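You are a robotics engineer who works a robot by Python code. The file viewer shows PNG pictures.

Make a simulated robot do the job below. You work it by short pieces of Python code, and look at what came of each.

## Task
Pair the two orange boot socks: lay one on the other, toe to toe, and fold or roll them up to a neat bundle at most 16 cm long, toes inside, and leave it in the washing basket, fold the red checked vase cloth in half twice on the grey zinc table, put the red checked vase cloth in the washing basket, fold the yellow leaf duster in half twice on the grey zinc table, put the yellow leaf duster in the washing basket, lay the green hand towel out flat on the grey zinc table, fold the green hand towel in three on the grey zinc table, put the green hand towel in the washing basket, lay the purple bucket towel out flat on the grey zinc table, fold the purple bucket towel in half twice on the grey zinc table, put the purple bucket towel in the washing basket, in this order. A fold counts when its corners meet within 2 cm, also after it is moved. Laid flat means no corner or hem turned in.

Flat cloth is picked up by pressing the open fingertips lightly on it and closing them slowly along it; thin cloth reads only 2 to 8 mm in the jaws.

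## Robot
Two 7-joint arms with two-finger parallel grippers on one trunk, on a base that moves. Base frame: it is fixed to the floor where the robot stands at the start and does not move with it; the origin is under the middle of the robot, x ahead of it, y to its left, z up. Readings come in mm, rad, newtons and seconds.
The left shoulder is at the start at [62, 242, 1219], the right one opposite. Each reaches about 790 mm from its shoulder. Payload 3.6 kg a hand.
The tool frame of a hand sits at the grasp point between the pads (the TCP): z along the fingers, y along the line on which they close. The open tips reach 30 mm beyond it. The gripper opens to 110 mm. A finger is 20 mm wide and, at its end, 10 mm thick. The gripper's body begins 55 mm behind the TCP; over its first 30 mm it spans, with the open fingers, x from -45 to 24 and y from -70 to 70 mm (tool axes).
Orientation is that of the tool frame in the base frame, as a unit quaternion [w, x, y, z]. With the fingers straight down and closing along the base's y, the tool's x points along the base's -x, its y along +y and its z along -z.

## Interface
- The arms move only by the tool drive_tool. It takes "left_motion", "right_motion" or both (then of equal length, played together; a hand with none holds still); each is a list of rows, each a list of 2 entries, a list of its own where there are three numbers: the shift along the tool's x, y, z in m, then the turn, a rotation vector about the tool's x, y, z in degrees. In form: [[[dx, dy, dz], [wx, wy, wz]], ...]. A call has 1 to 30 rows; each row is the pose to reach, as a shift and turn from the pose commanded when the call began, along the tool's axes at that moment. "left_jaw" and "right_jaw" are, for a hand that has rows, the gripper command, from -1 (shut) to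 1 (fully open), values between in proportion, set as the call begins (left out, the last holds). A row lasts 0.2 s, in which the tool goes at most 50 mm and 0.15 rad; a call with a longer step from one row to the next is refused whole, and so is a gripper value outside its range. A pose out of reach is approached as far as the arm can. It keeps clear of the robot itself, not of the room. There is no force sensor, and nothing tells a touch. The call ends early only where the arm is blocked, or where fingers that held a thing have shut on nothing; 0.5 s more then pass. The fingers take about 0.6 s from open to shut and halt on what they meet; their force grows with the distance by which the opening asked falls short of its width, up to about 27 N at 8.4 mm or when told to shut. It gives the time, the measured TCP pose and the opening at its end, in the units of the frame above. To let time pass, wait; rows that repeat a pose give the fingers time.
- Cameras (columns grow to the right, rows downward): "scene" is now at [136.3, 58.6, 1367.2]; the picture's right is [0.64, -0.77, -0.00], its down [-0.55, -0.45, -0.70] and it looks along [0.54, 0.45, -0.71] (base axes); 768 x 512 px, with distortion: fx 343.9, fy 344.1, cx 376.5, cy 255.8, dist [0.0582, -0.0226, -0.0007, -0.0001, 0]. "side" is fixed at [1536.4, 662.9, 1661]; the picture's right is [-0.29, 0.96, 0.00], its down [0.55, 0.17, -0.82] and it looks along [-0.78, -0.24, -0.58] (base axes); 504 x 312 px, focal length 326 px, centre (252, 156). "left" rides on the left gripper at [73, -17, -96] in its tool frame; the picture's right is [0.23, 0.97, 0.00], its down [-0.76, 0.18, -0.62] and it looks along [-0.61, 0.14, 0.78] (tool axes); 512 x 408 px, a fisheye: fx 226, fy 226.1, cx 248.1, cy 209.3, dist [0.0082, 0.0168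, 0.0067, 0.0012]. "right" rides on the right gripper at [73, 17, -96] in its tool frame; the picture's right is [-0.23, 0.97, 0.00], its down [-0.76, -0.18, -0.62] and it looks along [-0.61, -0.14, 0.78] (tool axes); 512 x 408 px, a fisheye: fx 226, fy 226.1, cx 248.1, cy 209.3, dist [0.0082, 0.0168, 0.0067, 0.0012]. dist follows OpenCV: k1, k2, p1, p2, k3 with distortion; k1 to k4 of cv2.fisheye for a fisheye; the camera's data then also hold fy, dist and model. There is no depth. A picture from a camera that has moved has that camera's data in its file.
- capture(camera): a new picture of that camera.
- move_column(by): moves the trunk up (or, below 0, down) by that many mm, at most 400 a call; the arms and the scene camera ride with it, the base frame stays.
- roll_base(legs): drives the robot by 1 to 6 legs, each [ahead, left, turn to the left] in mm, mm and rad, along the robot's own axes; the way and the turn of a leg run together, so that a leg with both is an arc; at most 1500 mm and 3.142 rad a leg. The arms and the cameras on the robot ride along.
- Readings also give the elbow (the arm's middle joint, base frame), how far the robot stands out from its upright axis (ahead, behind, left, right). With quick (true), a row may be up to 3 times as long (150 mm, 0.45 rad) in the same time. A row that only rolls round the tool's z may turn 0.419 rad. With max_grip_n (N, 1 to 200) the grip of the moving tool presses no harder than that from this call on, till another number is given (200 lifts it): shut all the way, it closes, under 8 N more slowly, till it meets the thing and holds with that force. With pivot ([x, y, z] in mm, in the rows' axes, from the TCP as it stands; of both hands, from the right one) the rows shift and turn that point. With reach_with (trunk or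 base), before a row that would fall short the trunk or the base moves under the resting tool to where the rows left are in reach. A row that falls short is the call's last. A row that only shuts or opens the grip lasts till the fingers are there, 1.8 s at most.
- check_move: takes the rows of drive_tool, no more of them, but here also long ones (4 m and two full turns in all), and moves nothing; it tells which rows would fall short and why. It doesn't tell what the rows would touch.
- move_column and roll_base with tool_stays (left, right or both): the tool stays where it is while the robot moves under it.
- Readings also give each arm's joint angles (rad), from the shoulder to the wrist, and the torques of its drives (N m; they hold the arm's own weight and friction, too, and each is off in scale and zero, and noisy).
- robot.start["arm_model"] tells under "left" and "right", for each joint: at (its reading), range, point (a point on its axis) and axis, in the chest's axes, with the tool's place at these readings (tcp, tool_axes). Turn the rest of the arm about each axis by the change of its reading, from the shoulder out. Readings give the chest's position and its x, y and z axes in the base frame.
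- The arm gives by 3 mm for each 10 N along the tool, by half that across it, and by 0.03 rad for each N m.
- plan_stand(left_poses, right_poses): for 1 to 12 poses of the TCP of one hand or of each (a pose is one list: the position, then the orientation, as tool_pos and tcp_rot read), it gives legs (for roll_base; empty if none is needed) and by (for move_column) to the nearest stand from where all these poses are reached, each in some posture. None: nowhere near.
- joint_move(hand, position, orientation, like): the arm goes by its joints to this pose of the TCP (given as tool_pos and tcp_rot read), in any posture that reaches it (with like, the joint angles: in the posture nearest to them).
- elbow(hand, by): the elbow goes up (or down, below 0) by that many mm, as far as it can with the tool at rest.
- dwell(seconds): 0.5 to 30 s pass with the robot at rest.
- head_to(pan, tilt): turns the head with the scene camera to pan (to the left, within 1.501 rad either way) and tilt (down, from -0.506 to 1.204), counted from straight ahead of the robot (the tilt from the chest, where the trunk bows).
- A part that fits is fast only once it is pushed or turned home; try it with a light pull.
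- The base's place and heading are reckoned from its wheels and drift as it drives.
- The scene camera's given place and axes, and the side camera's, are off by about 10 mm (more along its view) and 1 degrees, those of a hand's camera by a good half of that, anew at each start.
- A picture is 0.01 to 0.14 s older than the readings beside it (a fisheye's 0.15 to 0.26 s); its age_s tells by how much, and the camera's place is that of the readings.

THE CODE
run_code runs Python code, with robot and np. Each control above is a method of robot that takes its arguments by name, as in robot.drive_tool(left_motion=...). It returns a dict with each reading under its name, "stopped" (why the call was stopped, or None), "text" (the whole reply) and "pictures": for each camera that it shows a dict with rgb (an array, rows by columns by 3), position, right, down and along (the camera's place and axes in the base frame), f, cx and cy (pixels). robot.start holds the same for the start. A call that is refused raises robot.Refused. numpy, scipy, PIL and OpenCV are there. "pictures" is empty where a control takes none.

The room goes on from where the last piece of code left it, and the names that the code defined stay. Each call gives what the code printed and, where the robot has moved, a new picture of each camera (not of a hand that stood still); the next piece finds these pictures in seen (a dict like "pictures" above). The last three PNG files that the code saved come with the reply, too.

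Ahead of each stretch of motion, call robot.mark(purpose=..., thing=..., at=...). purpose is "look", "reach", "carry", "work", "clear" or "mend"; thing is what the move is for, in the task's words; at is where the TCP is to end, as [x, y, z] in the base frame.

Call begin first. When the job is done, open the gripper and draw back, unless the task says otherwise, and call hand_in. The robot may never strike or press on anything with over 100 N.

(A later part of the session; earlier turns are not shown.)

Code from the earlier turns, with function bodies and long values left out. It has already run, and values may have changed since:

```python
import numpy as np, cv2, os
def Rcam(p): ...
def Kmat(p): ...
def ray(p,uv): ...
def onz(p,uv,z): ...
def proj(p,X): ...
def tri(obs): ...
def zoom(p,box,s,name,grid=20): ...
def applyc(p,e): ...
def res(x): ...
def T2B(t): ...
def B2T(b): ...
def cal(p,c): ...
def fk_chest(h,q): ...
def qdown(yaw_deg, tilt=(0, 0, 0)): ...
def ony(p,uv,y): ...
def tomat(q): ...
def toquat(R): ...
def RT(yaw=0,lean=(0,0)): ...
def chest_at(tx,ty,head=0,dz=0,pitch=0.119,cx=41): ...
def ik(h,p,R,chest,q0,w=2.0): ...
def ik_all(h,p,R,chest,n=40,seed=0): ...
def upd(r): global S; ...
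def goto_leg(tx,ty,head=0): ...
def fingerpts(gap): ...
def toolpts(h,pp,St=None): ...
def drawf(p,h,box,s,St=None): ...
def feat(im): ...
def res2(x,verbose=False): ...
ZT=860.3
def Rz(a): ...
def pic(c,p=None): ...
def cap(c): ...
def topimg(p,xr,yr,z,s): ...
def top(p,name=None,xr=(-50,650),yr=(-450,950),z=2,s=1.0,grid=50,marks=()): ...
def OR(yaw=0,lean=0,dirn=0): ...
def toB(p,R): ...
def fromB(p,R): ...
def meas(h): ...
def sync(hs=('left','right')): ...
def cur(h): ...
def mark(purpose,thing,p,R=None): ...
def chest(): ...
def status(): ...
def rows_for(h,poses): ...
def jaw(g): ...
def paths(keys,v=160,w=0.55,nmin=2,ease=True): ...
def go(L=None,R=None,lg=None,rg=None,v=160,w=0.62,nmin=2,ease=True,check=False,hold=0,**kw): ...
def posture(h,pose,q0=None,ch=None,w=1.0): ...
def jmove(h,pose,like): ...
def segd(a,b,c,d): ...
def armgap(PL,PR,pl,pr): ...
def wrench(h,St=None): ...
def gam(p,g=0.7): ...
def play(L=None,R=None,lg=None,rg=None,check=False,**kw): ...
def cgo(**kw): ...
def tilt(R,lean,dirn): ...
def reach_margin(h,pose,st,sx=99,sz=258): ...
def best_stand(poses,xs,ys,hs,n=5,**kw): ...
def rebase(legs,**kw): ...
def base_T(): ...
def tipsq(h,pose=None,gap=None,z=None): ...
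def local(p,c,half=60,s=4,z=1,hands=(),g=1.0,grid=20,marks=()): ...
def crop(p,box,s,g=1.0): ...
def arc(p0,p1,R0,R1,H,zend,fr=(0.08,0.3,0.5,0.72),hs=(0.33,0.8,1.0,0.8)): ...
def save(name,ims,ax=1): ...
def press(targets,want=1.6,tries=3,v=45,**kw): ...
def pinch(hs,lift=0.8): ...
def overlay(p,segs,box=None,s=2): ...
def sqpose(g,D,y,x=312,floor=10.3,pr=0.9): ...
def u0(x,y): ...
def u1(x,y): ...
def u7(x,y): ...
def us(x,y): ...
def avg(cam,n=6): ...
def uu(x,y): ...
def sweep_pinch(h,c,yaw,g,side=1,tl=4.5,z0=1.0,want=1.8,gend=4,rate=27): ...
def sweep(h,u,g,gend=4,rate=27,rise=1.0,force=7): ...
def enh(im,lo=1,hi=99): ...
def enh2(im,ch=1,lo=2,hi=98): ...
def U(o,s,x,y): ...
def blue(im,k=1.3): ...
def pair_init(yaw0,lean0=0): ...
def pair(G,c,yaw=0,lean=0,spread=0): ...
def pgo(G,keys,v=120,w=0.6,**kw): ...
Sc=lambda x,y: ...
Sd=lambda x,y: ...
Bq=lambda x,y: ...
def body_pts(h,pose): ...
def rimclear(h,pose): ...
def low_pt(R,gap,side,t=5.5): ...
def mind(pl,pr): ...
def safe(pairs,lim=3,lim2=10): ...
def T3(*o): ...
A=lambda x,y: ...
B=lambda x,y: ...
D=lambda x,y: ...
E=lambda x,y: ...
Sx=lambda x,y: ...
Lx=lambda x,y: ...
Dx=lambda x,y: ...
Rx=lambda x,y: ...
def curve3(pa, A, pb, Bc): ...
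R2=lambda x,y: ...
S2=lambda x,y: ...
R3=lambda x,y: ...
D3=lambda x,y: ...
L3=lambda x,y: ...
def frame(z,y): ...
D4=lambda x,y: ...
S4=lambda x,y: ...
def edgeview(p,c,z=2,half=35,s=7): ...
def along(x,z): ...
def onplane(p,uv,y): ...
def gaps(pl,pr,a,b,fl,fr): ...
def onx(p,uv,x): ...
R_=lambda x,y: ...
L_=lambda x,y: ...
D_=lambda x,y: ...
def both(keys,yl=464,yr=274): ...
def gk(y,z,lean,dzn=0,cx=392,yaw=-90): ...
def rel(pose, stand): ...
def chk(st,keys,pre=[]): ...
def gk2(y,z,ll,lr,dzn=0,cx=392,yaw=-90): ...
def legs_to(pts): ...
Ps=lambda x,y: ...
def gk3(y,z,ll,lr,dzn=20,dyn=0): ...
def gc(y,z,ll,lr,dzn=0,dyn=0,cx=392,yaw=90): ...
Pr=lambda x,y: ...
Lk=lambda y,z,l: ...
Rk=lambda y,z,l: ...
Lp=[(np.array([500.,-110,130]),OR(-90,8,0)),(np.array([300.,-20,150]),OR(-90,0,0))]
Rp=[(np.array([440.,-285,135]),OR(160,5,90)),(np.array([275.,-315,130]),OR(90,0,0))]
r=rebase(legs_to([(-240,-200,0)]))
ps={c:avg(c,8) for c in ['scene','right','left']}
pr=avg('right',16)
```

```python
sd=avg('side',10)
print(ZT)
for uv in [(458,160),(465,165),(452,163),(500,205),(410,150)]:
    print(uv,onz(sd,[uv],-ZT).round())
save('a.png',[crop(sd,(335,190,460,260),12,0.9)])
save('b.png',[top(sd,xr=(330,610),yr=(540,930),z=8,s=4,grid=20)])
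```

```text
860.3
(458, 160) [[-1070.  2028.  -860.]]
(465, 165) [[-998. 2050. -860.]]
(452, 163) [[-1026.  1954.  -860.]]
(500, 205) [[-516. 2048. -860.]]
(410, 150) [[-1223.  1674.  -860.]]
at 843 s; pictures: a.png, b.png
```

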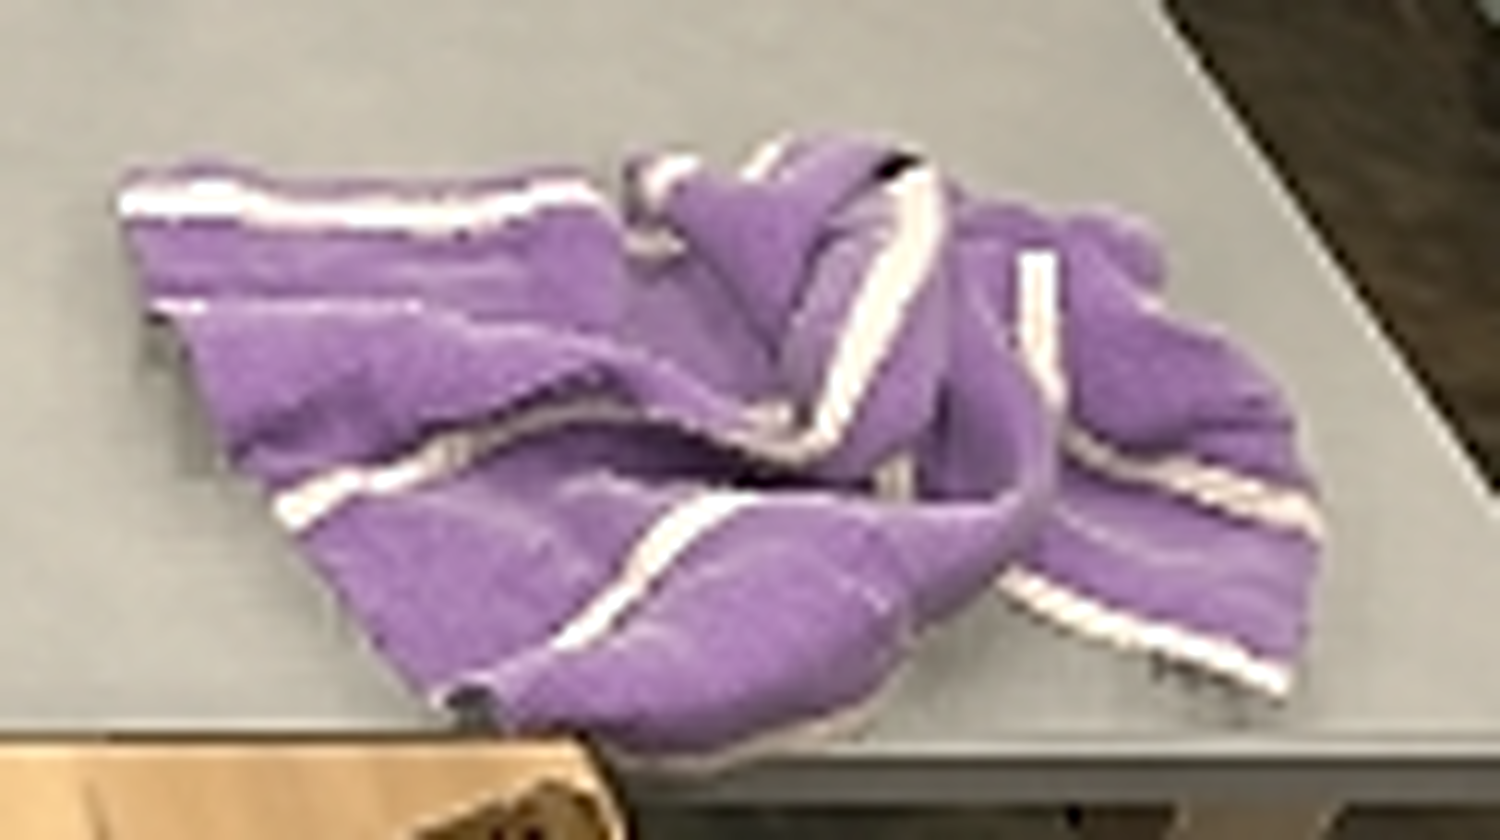

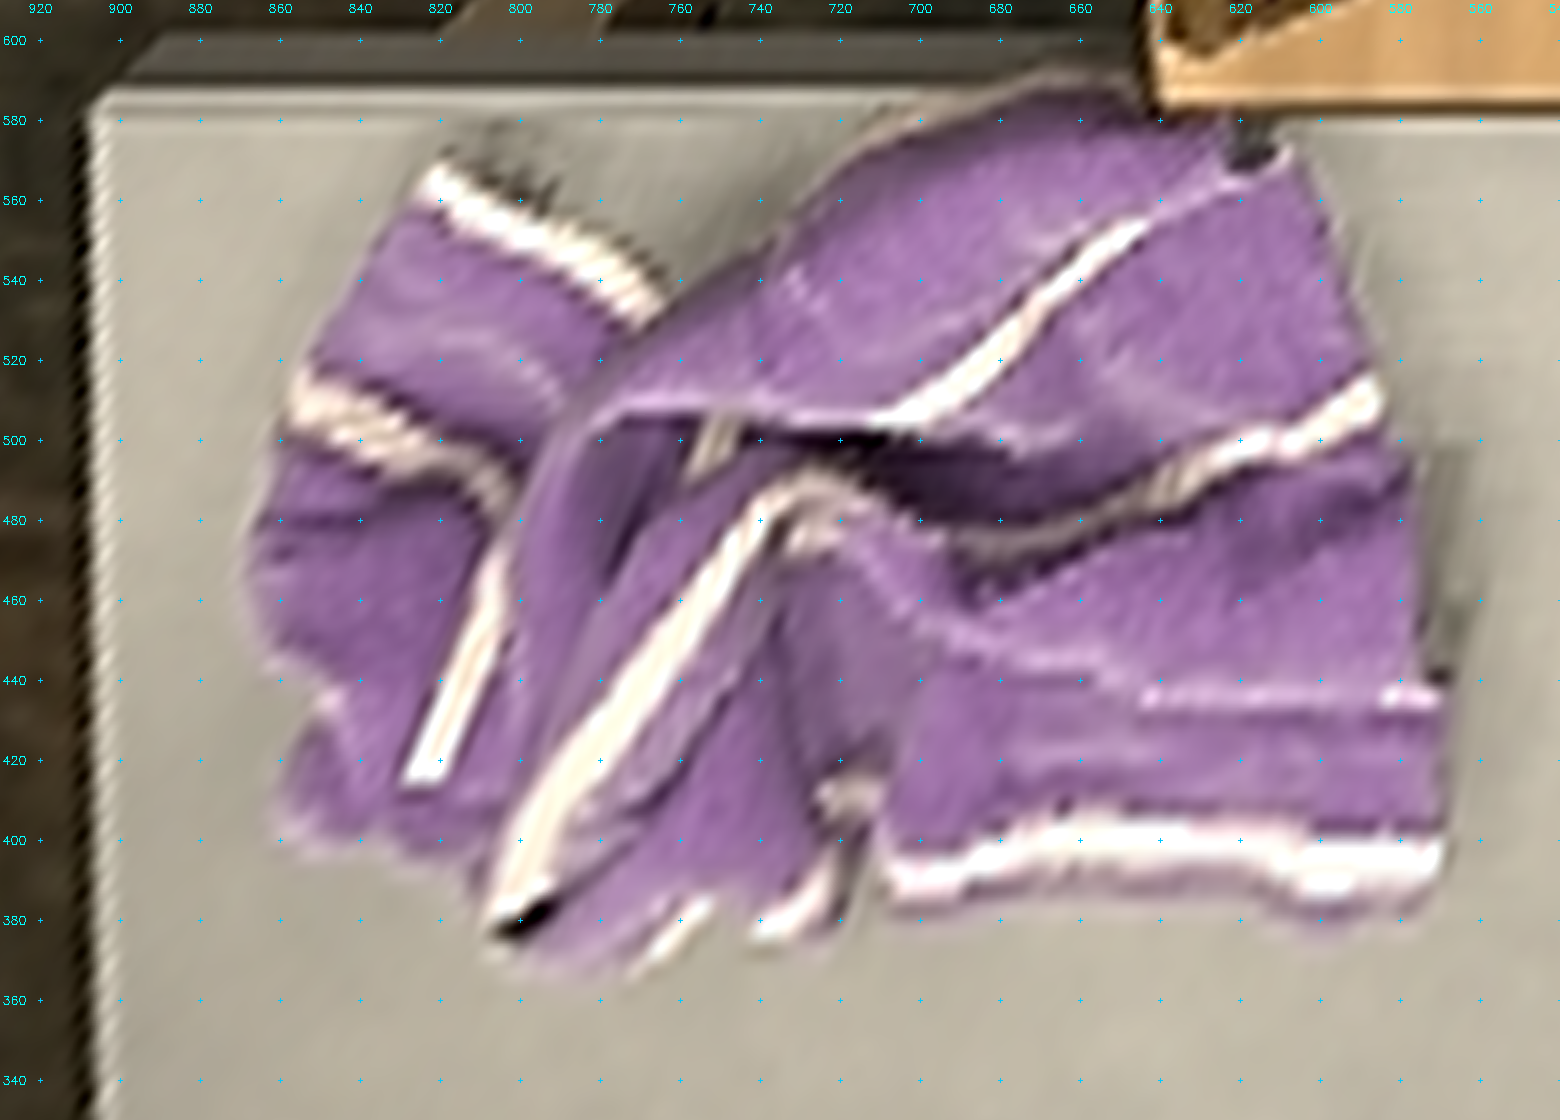

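```python
mark('reach','purple bucket towel',(385,585,10))
r=rebase(legs_to([(-240,600,0)]))
print(r['stopped'],base_T()); status()
ps={c:avg(c,8) for c in ['scene','side']}
save('a.png',[top(ps['scene'],xr=(330,610),yr=(540,930),z=8,s=4,grid=20)])
```

```text
None [-239.2  600.4   -0.3]
left tip [153.  821.9 149.7] err [0. 0. 0.] rot [0. 0. 0.] gap 0.0 q [ 2.13  0.99 -1.55  2.25  2.63 -2.09  0.42] tau [ 9.5 -1.1  3.5 -2.3  0.   0.   0. ] el [  45. 1087.  324.]
right tip [126.6 526.9 130.6] err [0. 0. 0.] rot [0. 0. 0.] gap 23.7 q [ 2.12  0.49 -1.57  2.19  2.49 -1.85  0.71] tau [11.3  0.3  6.7 -2.4 -0.1  0.   0. ] el [132. 237. 354.]
at 848 s; pictures: scene, right, left, side, a.png
```

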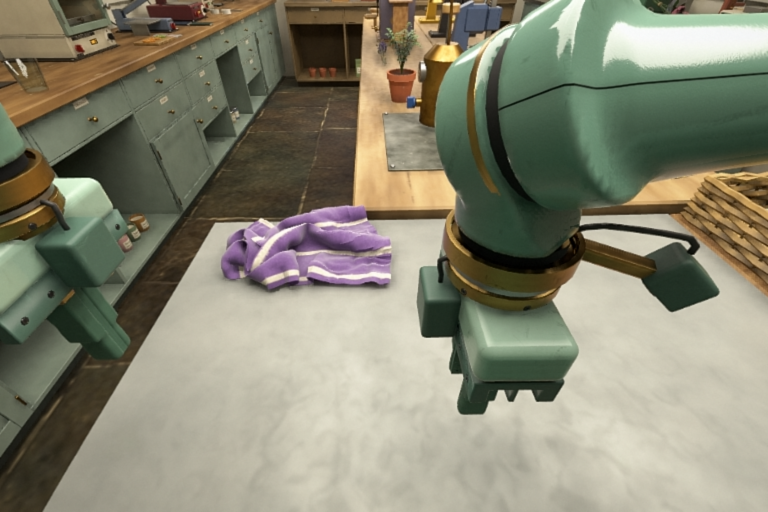

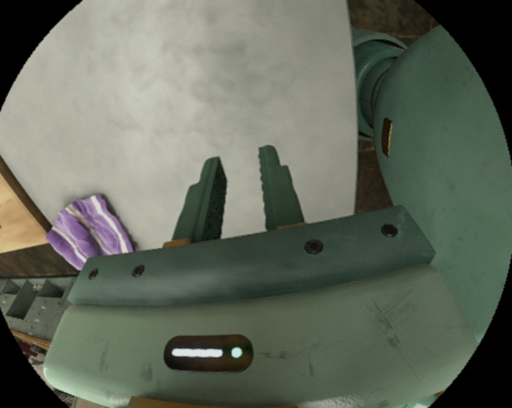

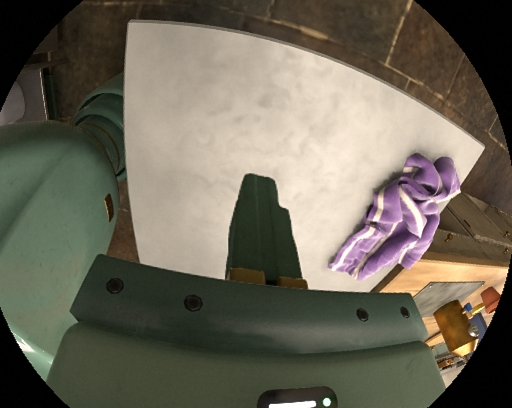

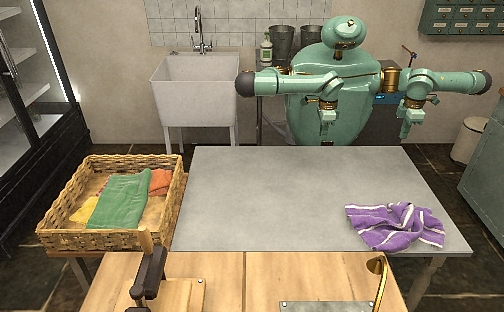

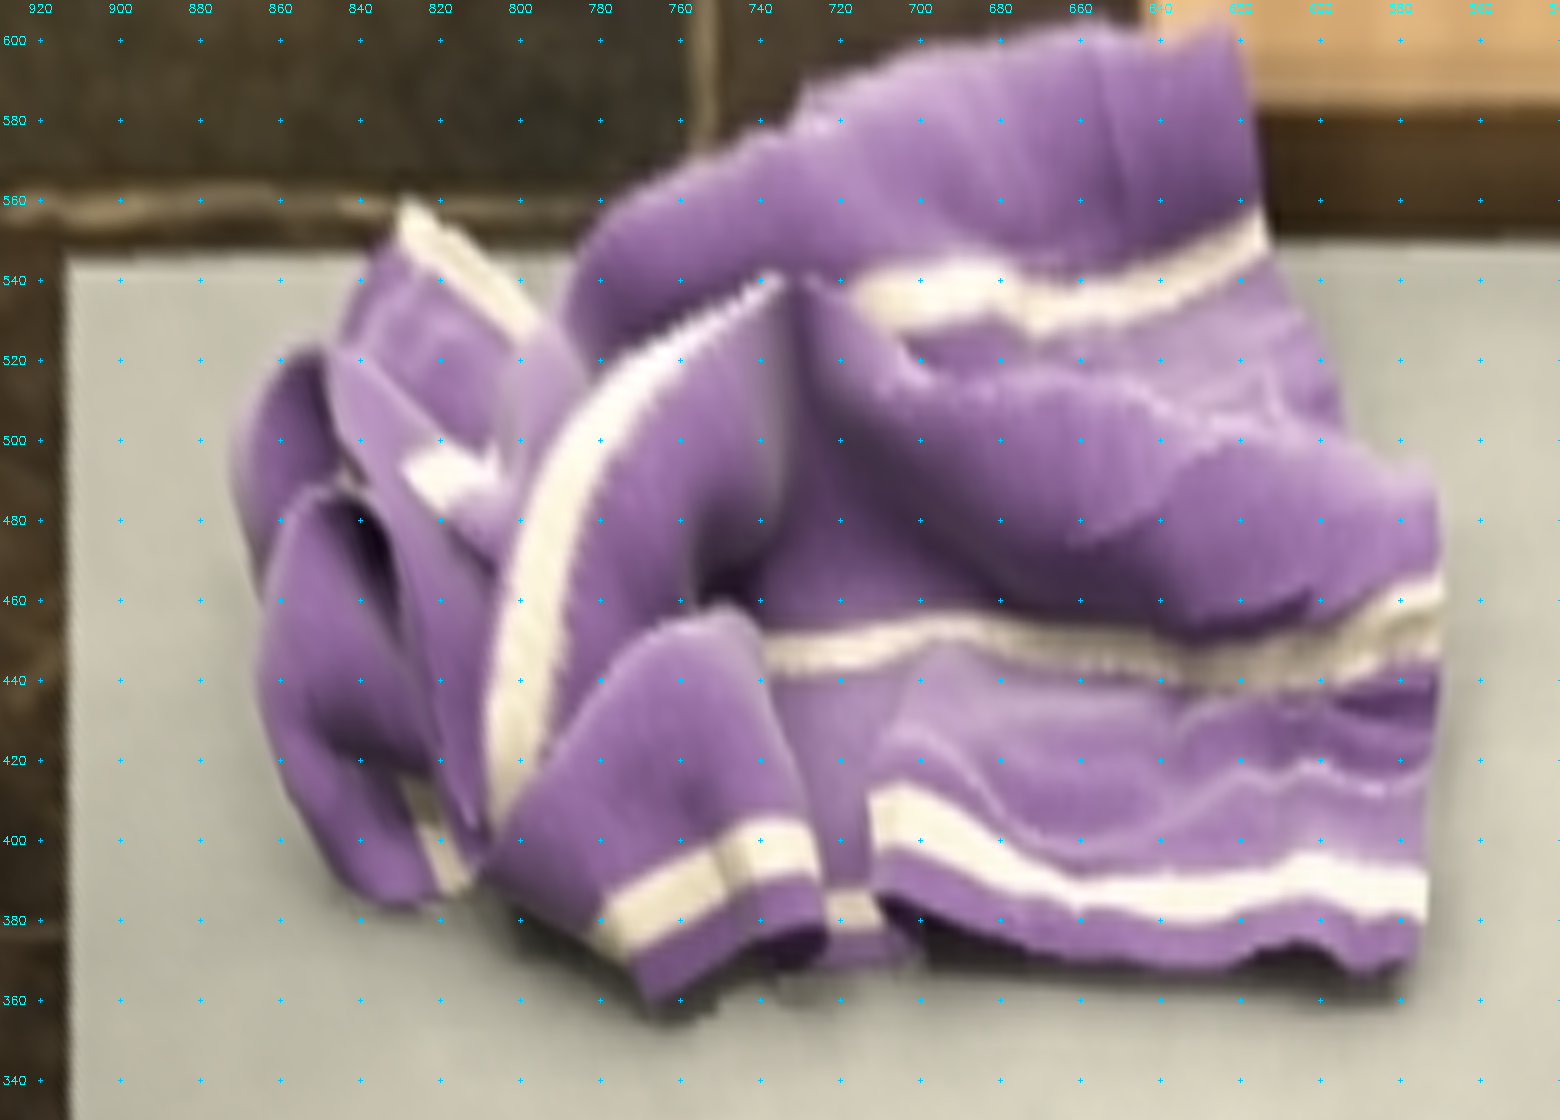

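```python
Rp=[(np.array([378.,590,75]),OR(90,8,0))]
Lp=[(np.array([350.,850,120]),OR(-90,12,0))]
st=base_T(); print(reach_margin('right',Rp[0],st),reach_margin('left',Lp[0],st),mind(Lp[0],Rp[0]))
mark('reach','purple bucket towel',Rp[0][0],Rp[0][1])
cgo(L=Lp,R=Rp,lg=42,rg=42,v=190)
status()
ps={c:avg(c,6) for c in ['scene','right','left']}
save('a.png',[crop(ps['right'],(20,60,340,290),5,0.85)])
save('b.png',[crop(ps['left'],(170,60,480,320),5,0.85)])
```

```text
47.72033638358789 140.06080518560367 170.01671896819116
left tip [350.8 850.  119.6] err [ 0.8  0.  -0.4] rot [ 0.   0.3 -0.2] gap 42.4 q [ 1.85  0.8  -1.42  1.65  2.14 -2.   -0.07] tau [13.3  0.4  4.8  0.2 -0.2  0.1  0.1] el [ 100. 1046.  278.]
right tip [378. 589.  75.] err [ 0. -1. -0.] rot [-0.3  0.2 -0. ] gap 41.6 q [ 1.84  0.09 -1.54  1.11  2.09 -1.9   0.05] tau [16.5  0.6  6.8 -0.4 -0.4  0.1  0. ] el [172. 360. 276.]
at 850 s; pictures: scene, right, left, side, a.png, b.png
```

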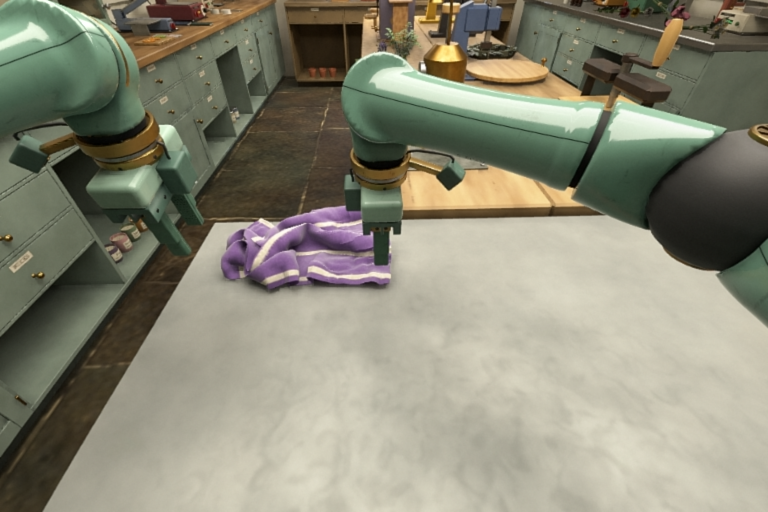

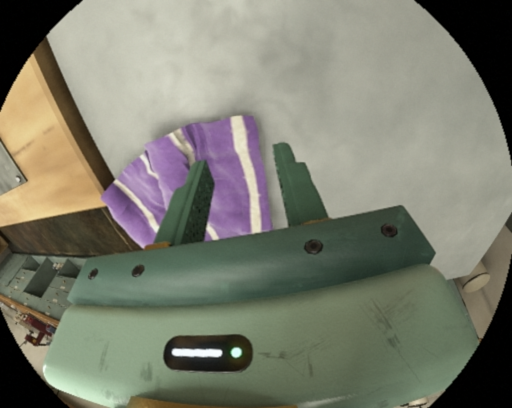

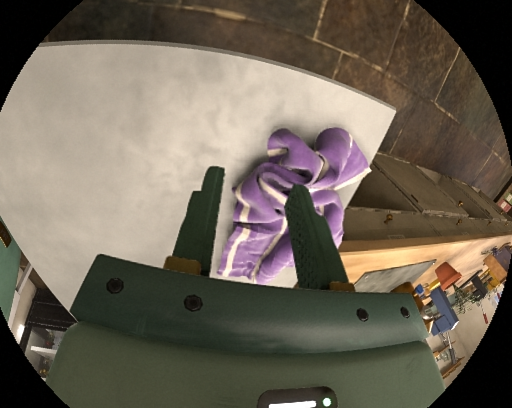

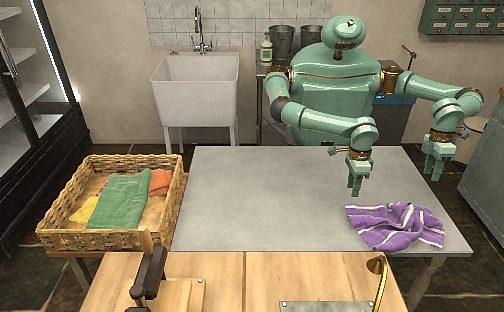

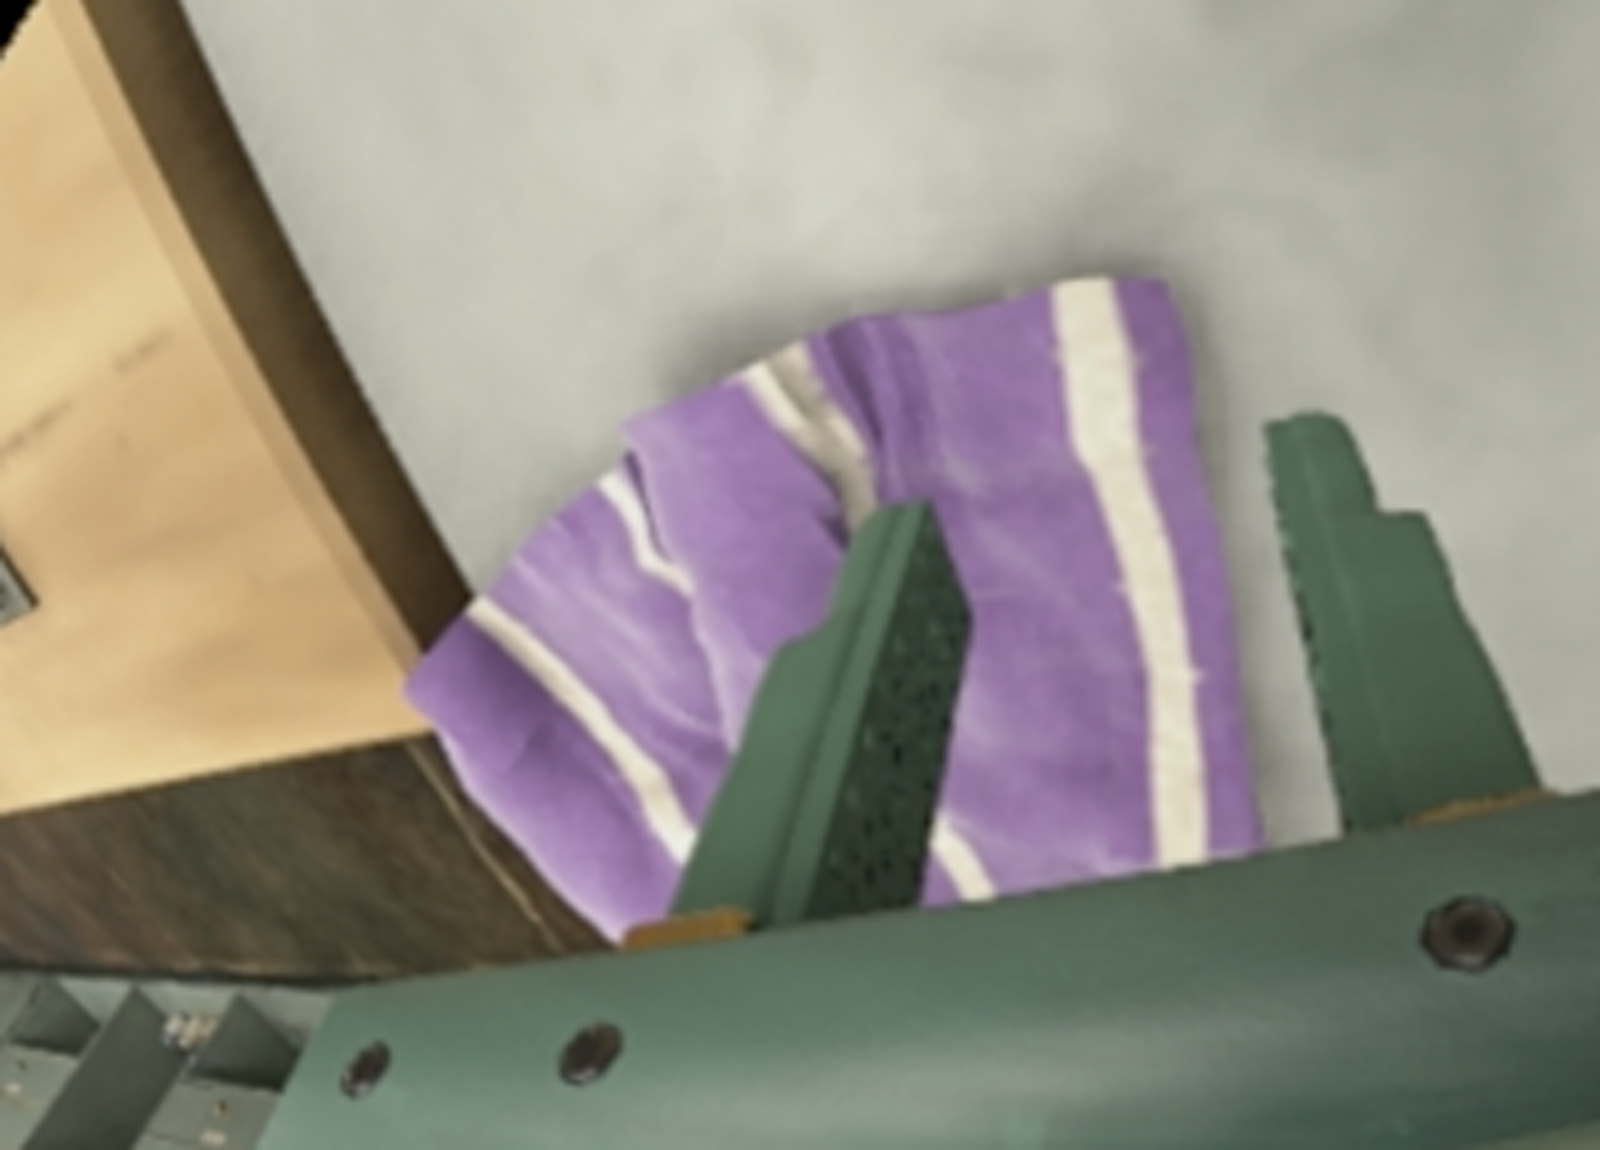

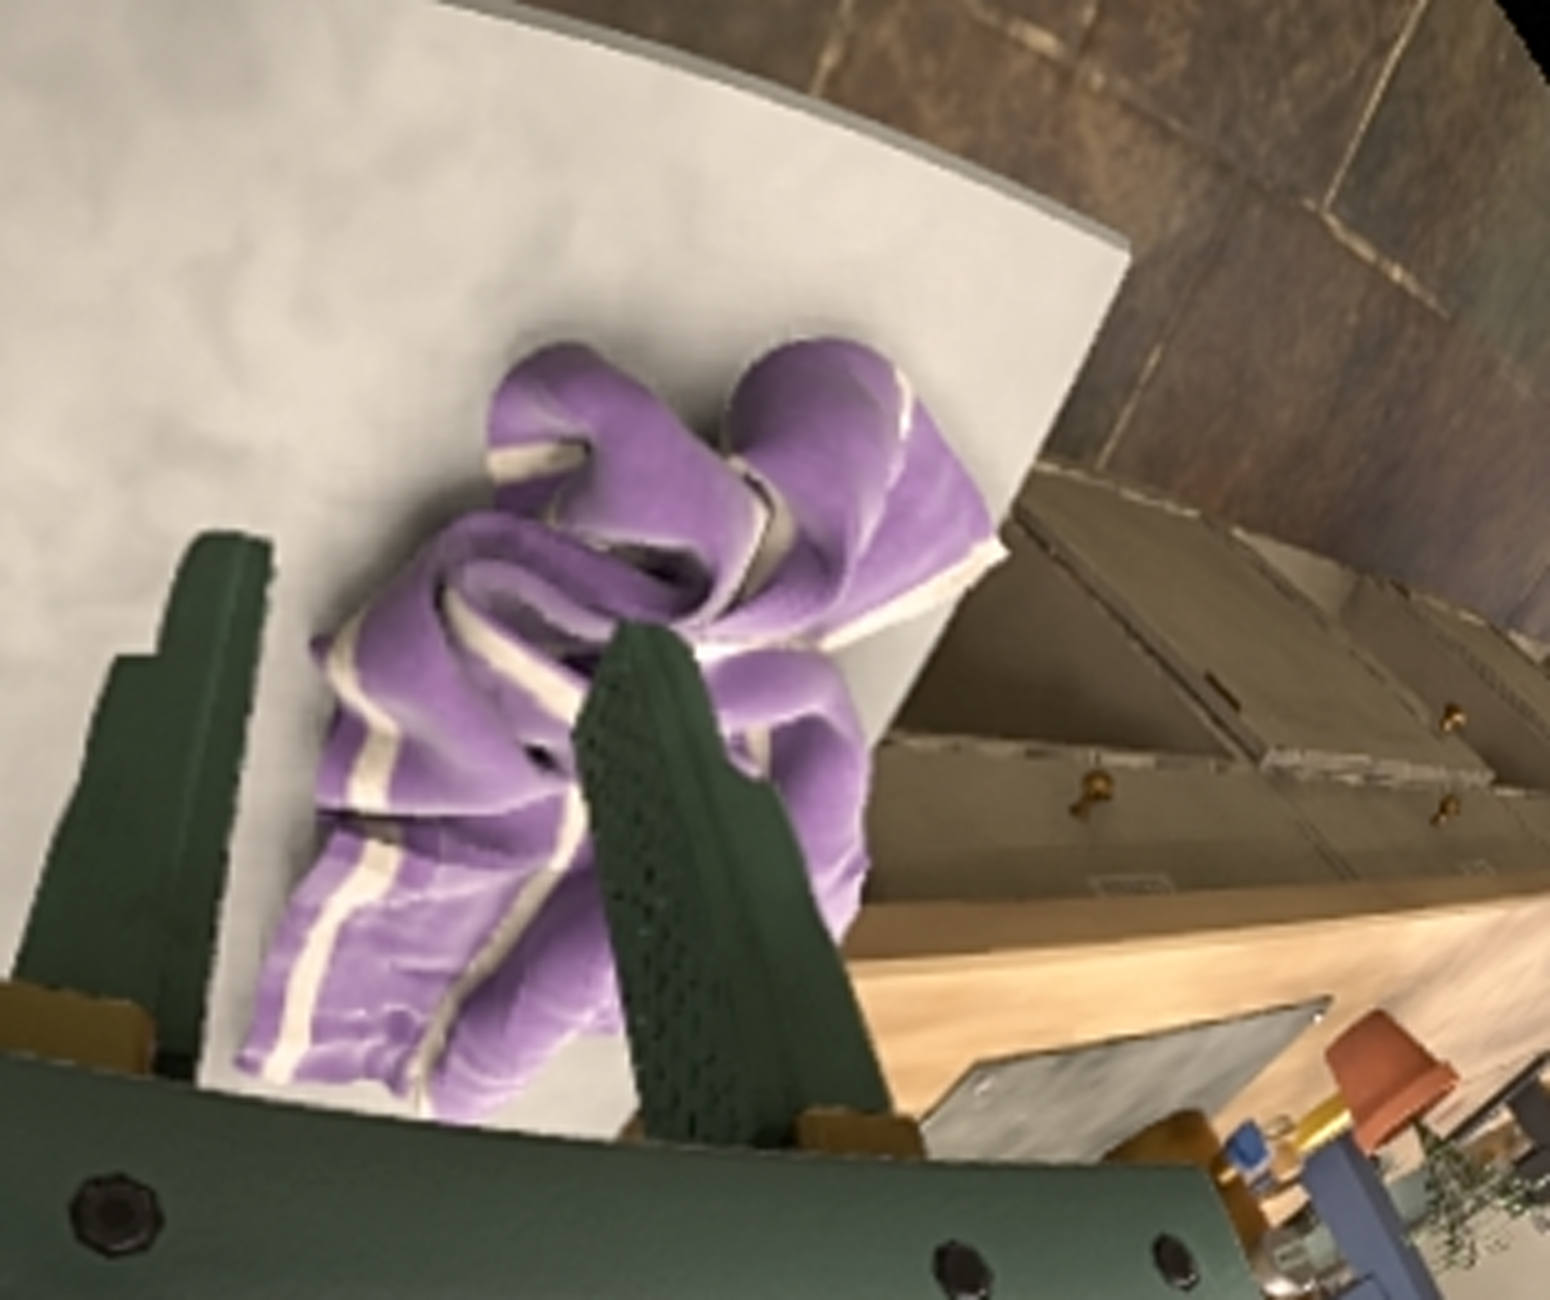

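```python
pr=ps['right']; sc=ps['scene']
save('a.png',[top(gam(pr,0.85),xr=(340,460),yr=(550,670),z=5,s=8,grid=10), top(gam(sc,0.85),xr=(340,460),yr=(550,670),z=5,s=8,grid=10)[:,240:]])
save('b.png',[crop(sc,(330,245,410,300),16,0.85)])
```

```text
at 850 s; pictures: a.png, b.png
```

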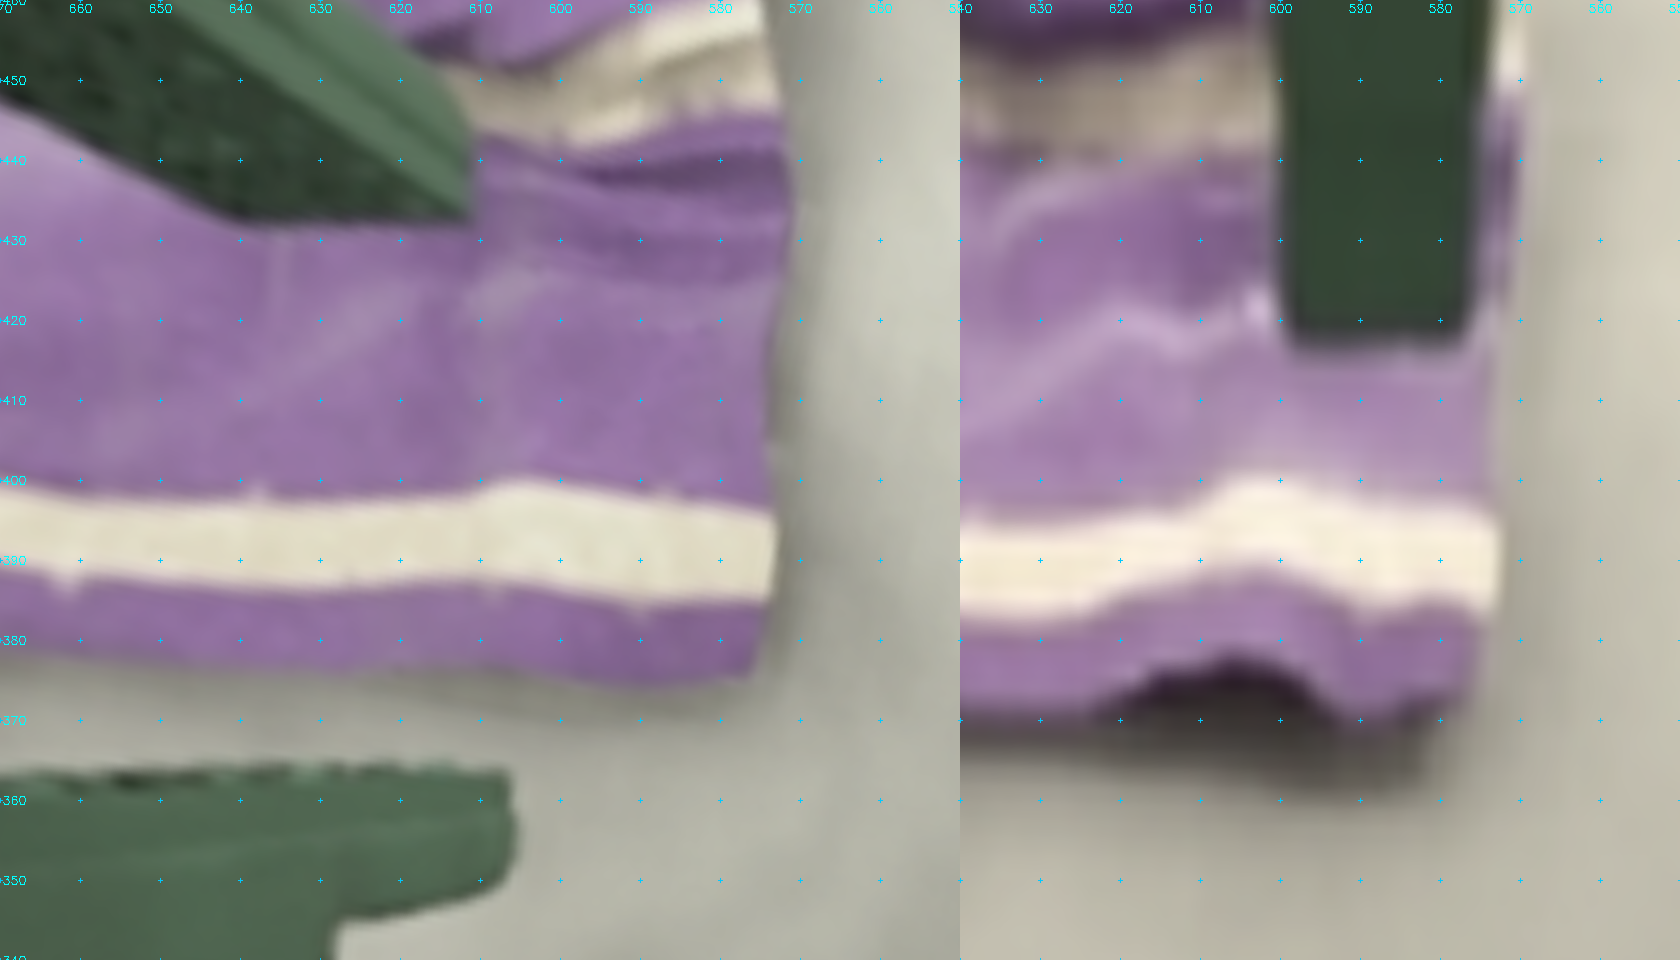

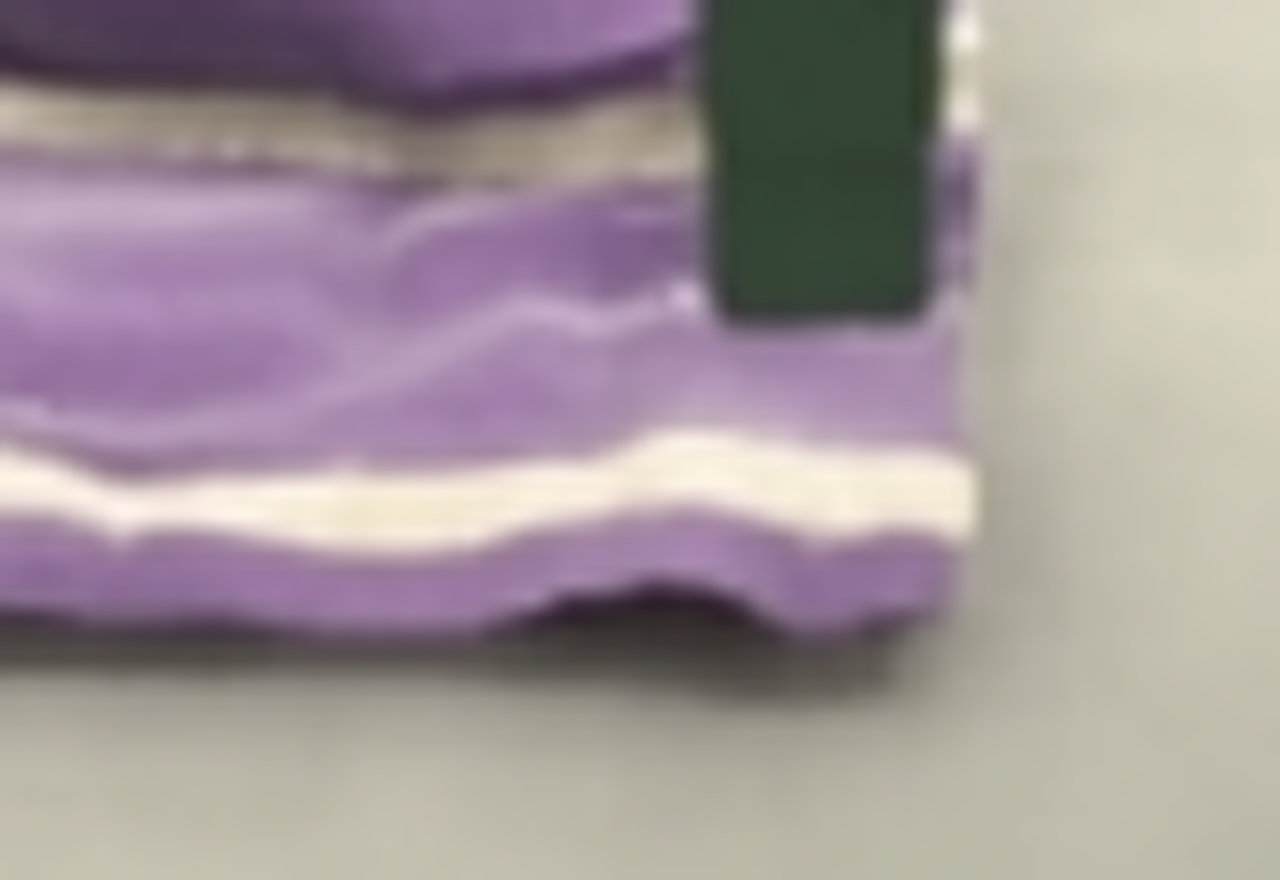

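```python
RC=OR(90,3,90)
tgt=(np.array([399.,590,3.]),RC)
print(reach_margin('right',tgt,base_T()), go(R=[(np.array([399.,590,22]),RC),tgt],check=True)[:300])
mark('reach','purple bucket towel',tgt[0],RC)
cgo(R=[(np.array([399.,590,20]),RC)],rg=36,v=110)
press({'right':([399,590],2.5,RC)},want=2.0)
status()
pr=avg('right',4)
save('a.png',[crop(pr,(140,90,380,260),6,0.85)])
```

```text
5.177623168629907 every row is in reach
z {'right': 2.5} give {'right': 2.2}
left tip [350.  850.1 120.2] err [0.  0.1 0.2] rot [-0.   0.1 -0.3] gap 42.4 q [ 1.85  0.8  -1.42  1.65  2.14 -2.   -0.07] tau [12.9  0.5  4.7  0.3 -0.2  0.1  0.1] el [ 100. 1046.  278.]
right tip [398.4 590.3   4.7] err [-0.6  0.3  2.2] rot [ 0.2 -0.2 -0.1] gap 35.6 q [ 1.69 -0.04 -1.48  0.72  2.06 -1.84 -0.23] tau [14.9 -0.3  4.3  0.6 -0.1  0.2  0. ] el [169. 401. 231.]
at 852 s; pictures: scene, right, side, a.png
```

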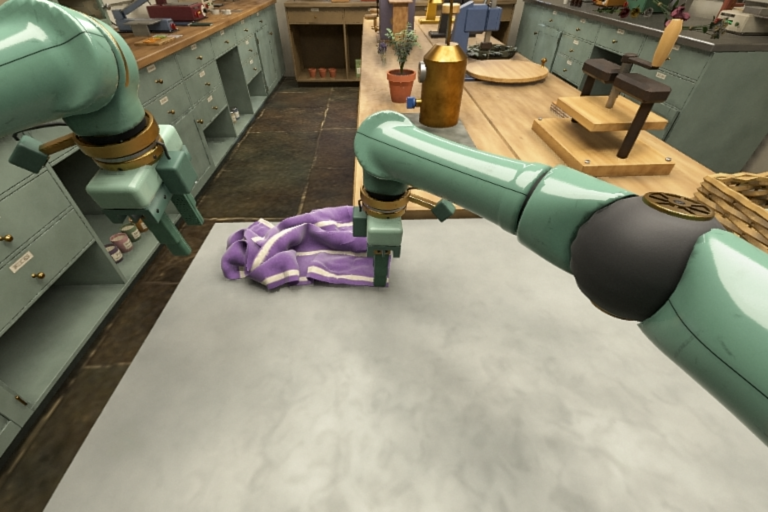

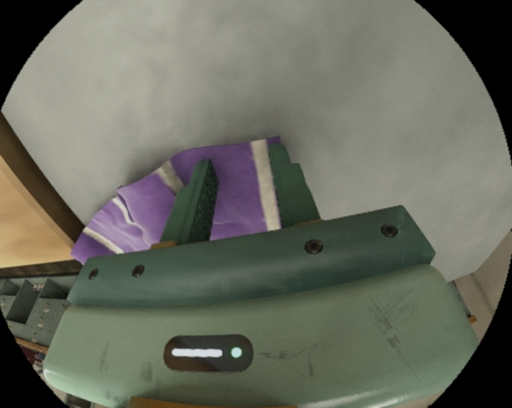

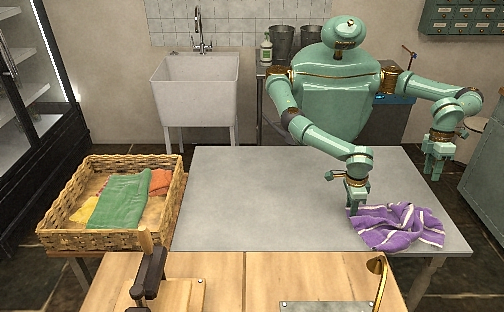

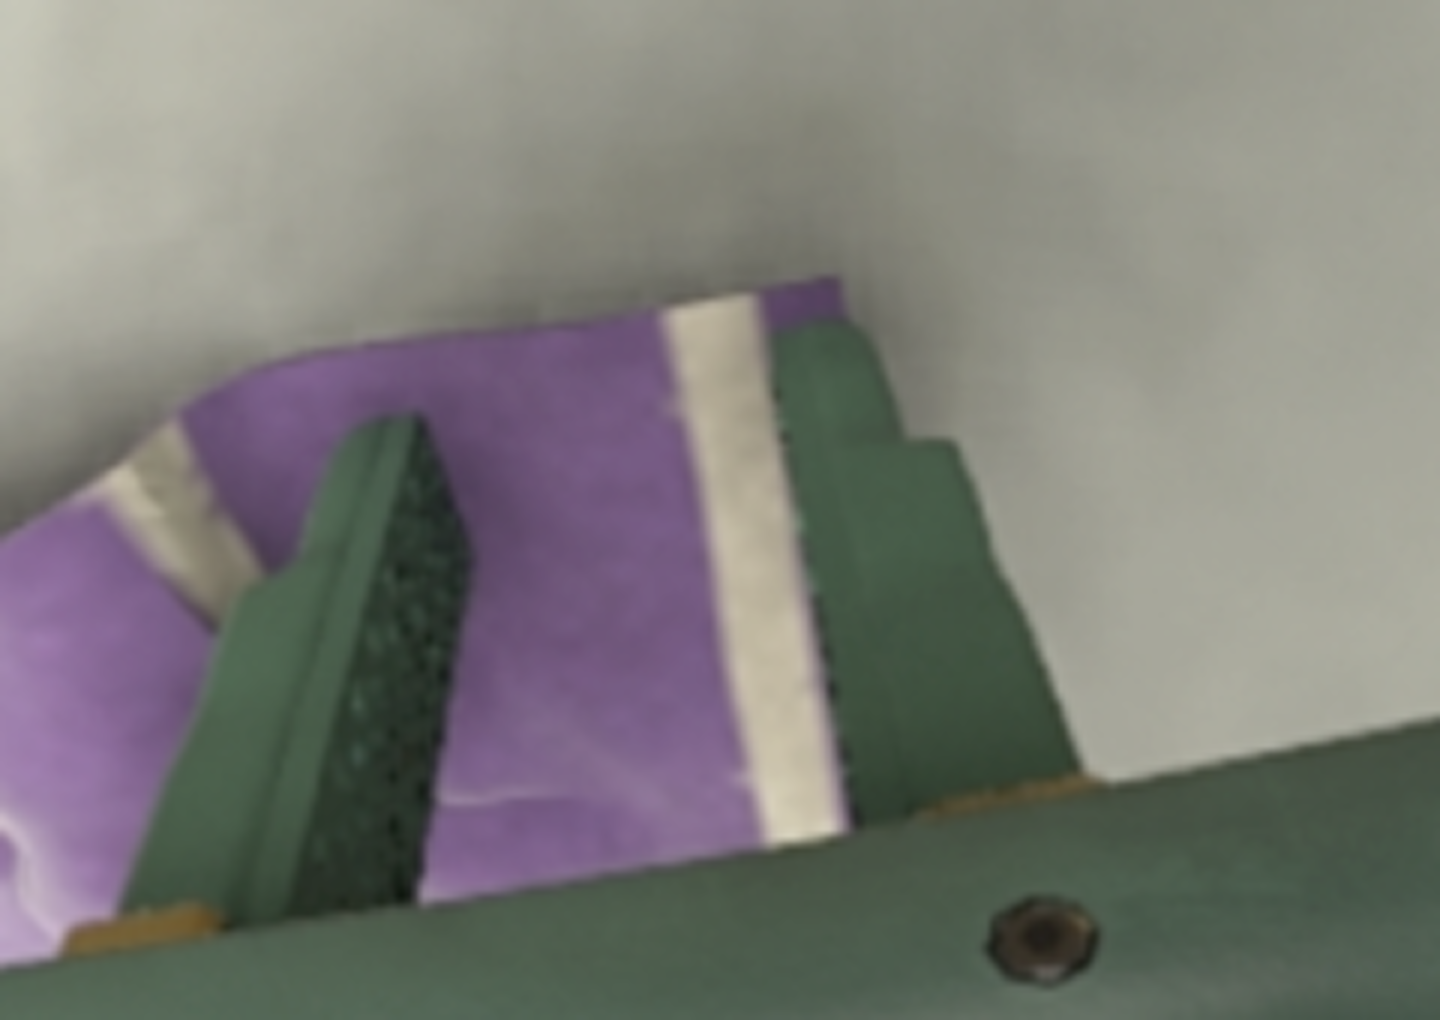

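```python
pinch(['right'])
pr=avg('right',4)
save('a.png',[crop(pr,(140,90,380,260),6,0.85)])
```

```text
gaps {'right': 2.9} {'right': 2.6}
at 854 s; pictures: scene, right, side, a.png
```

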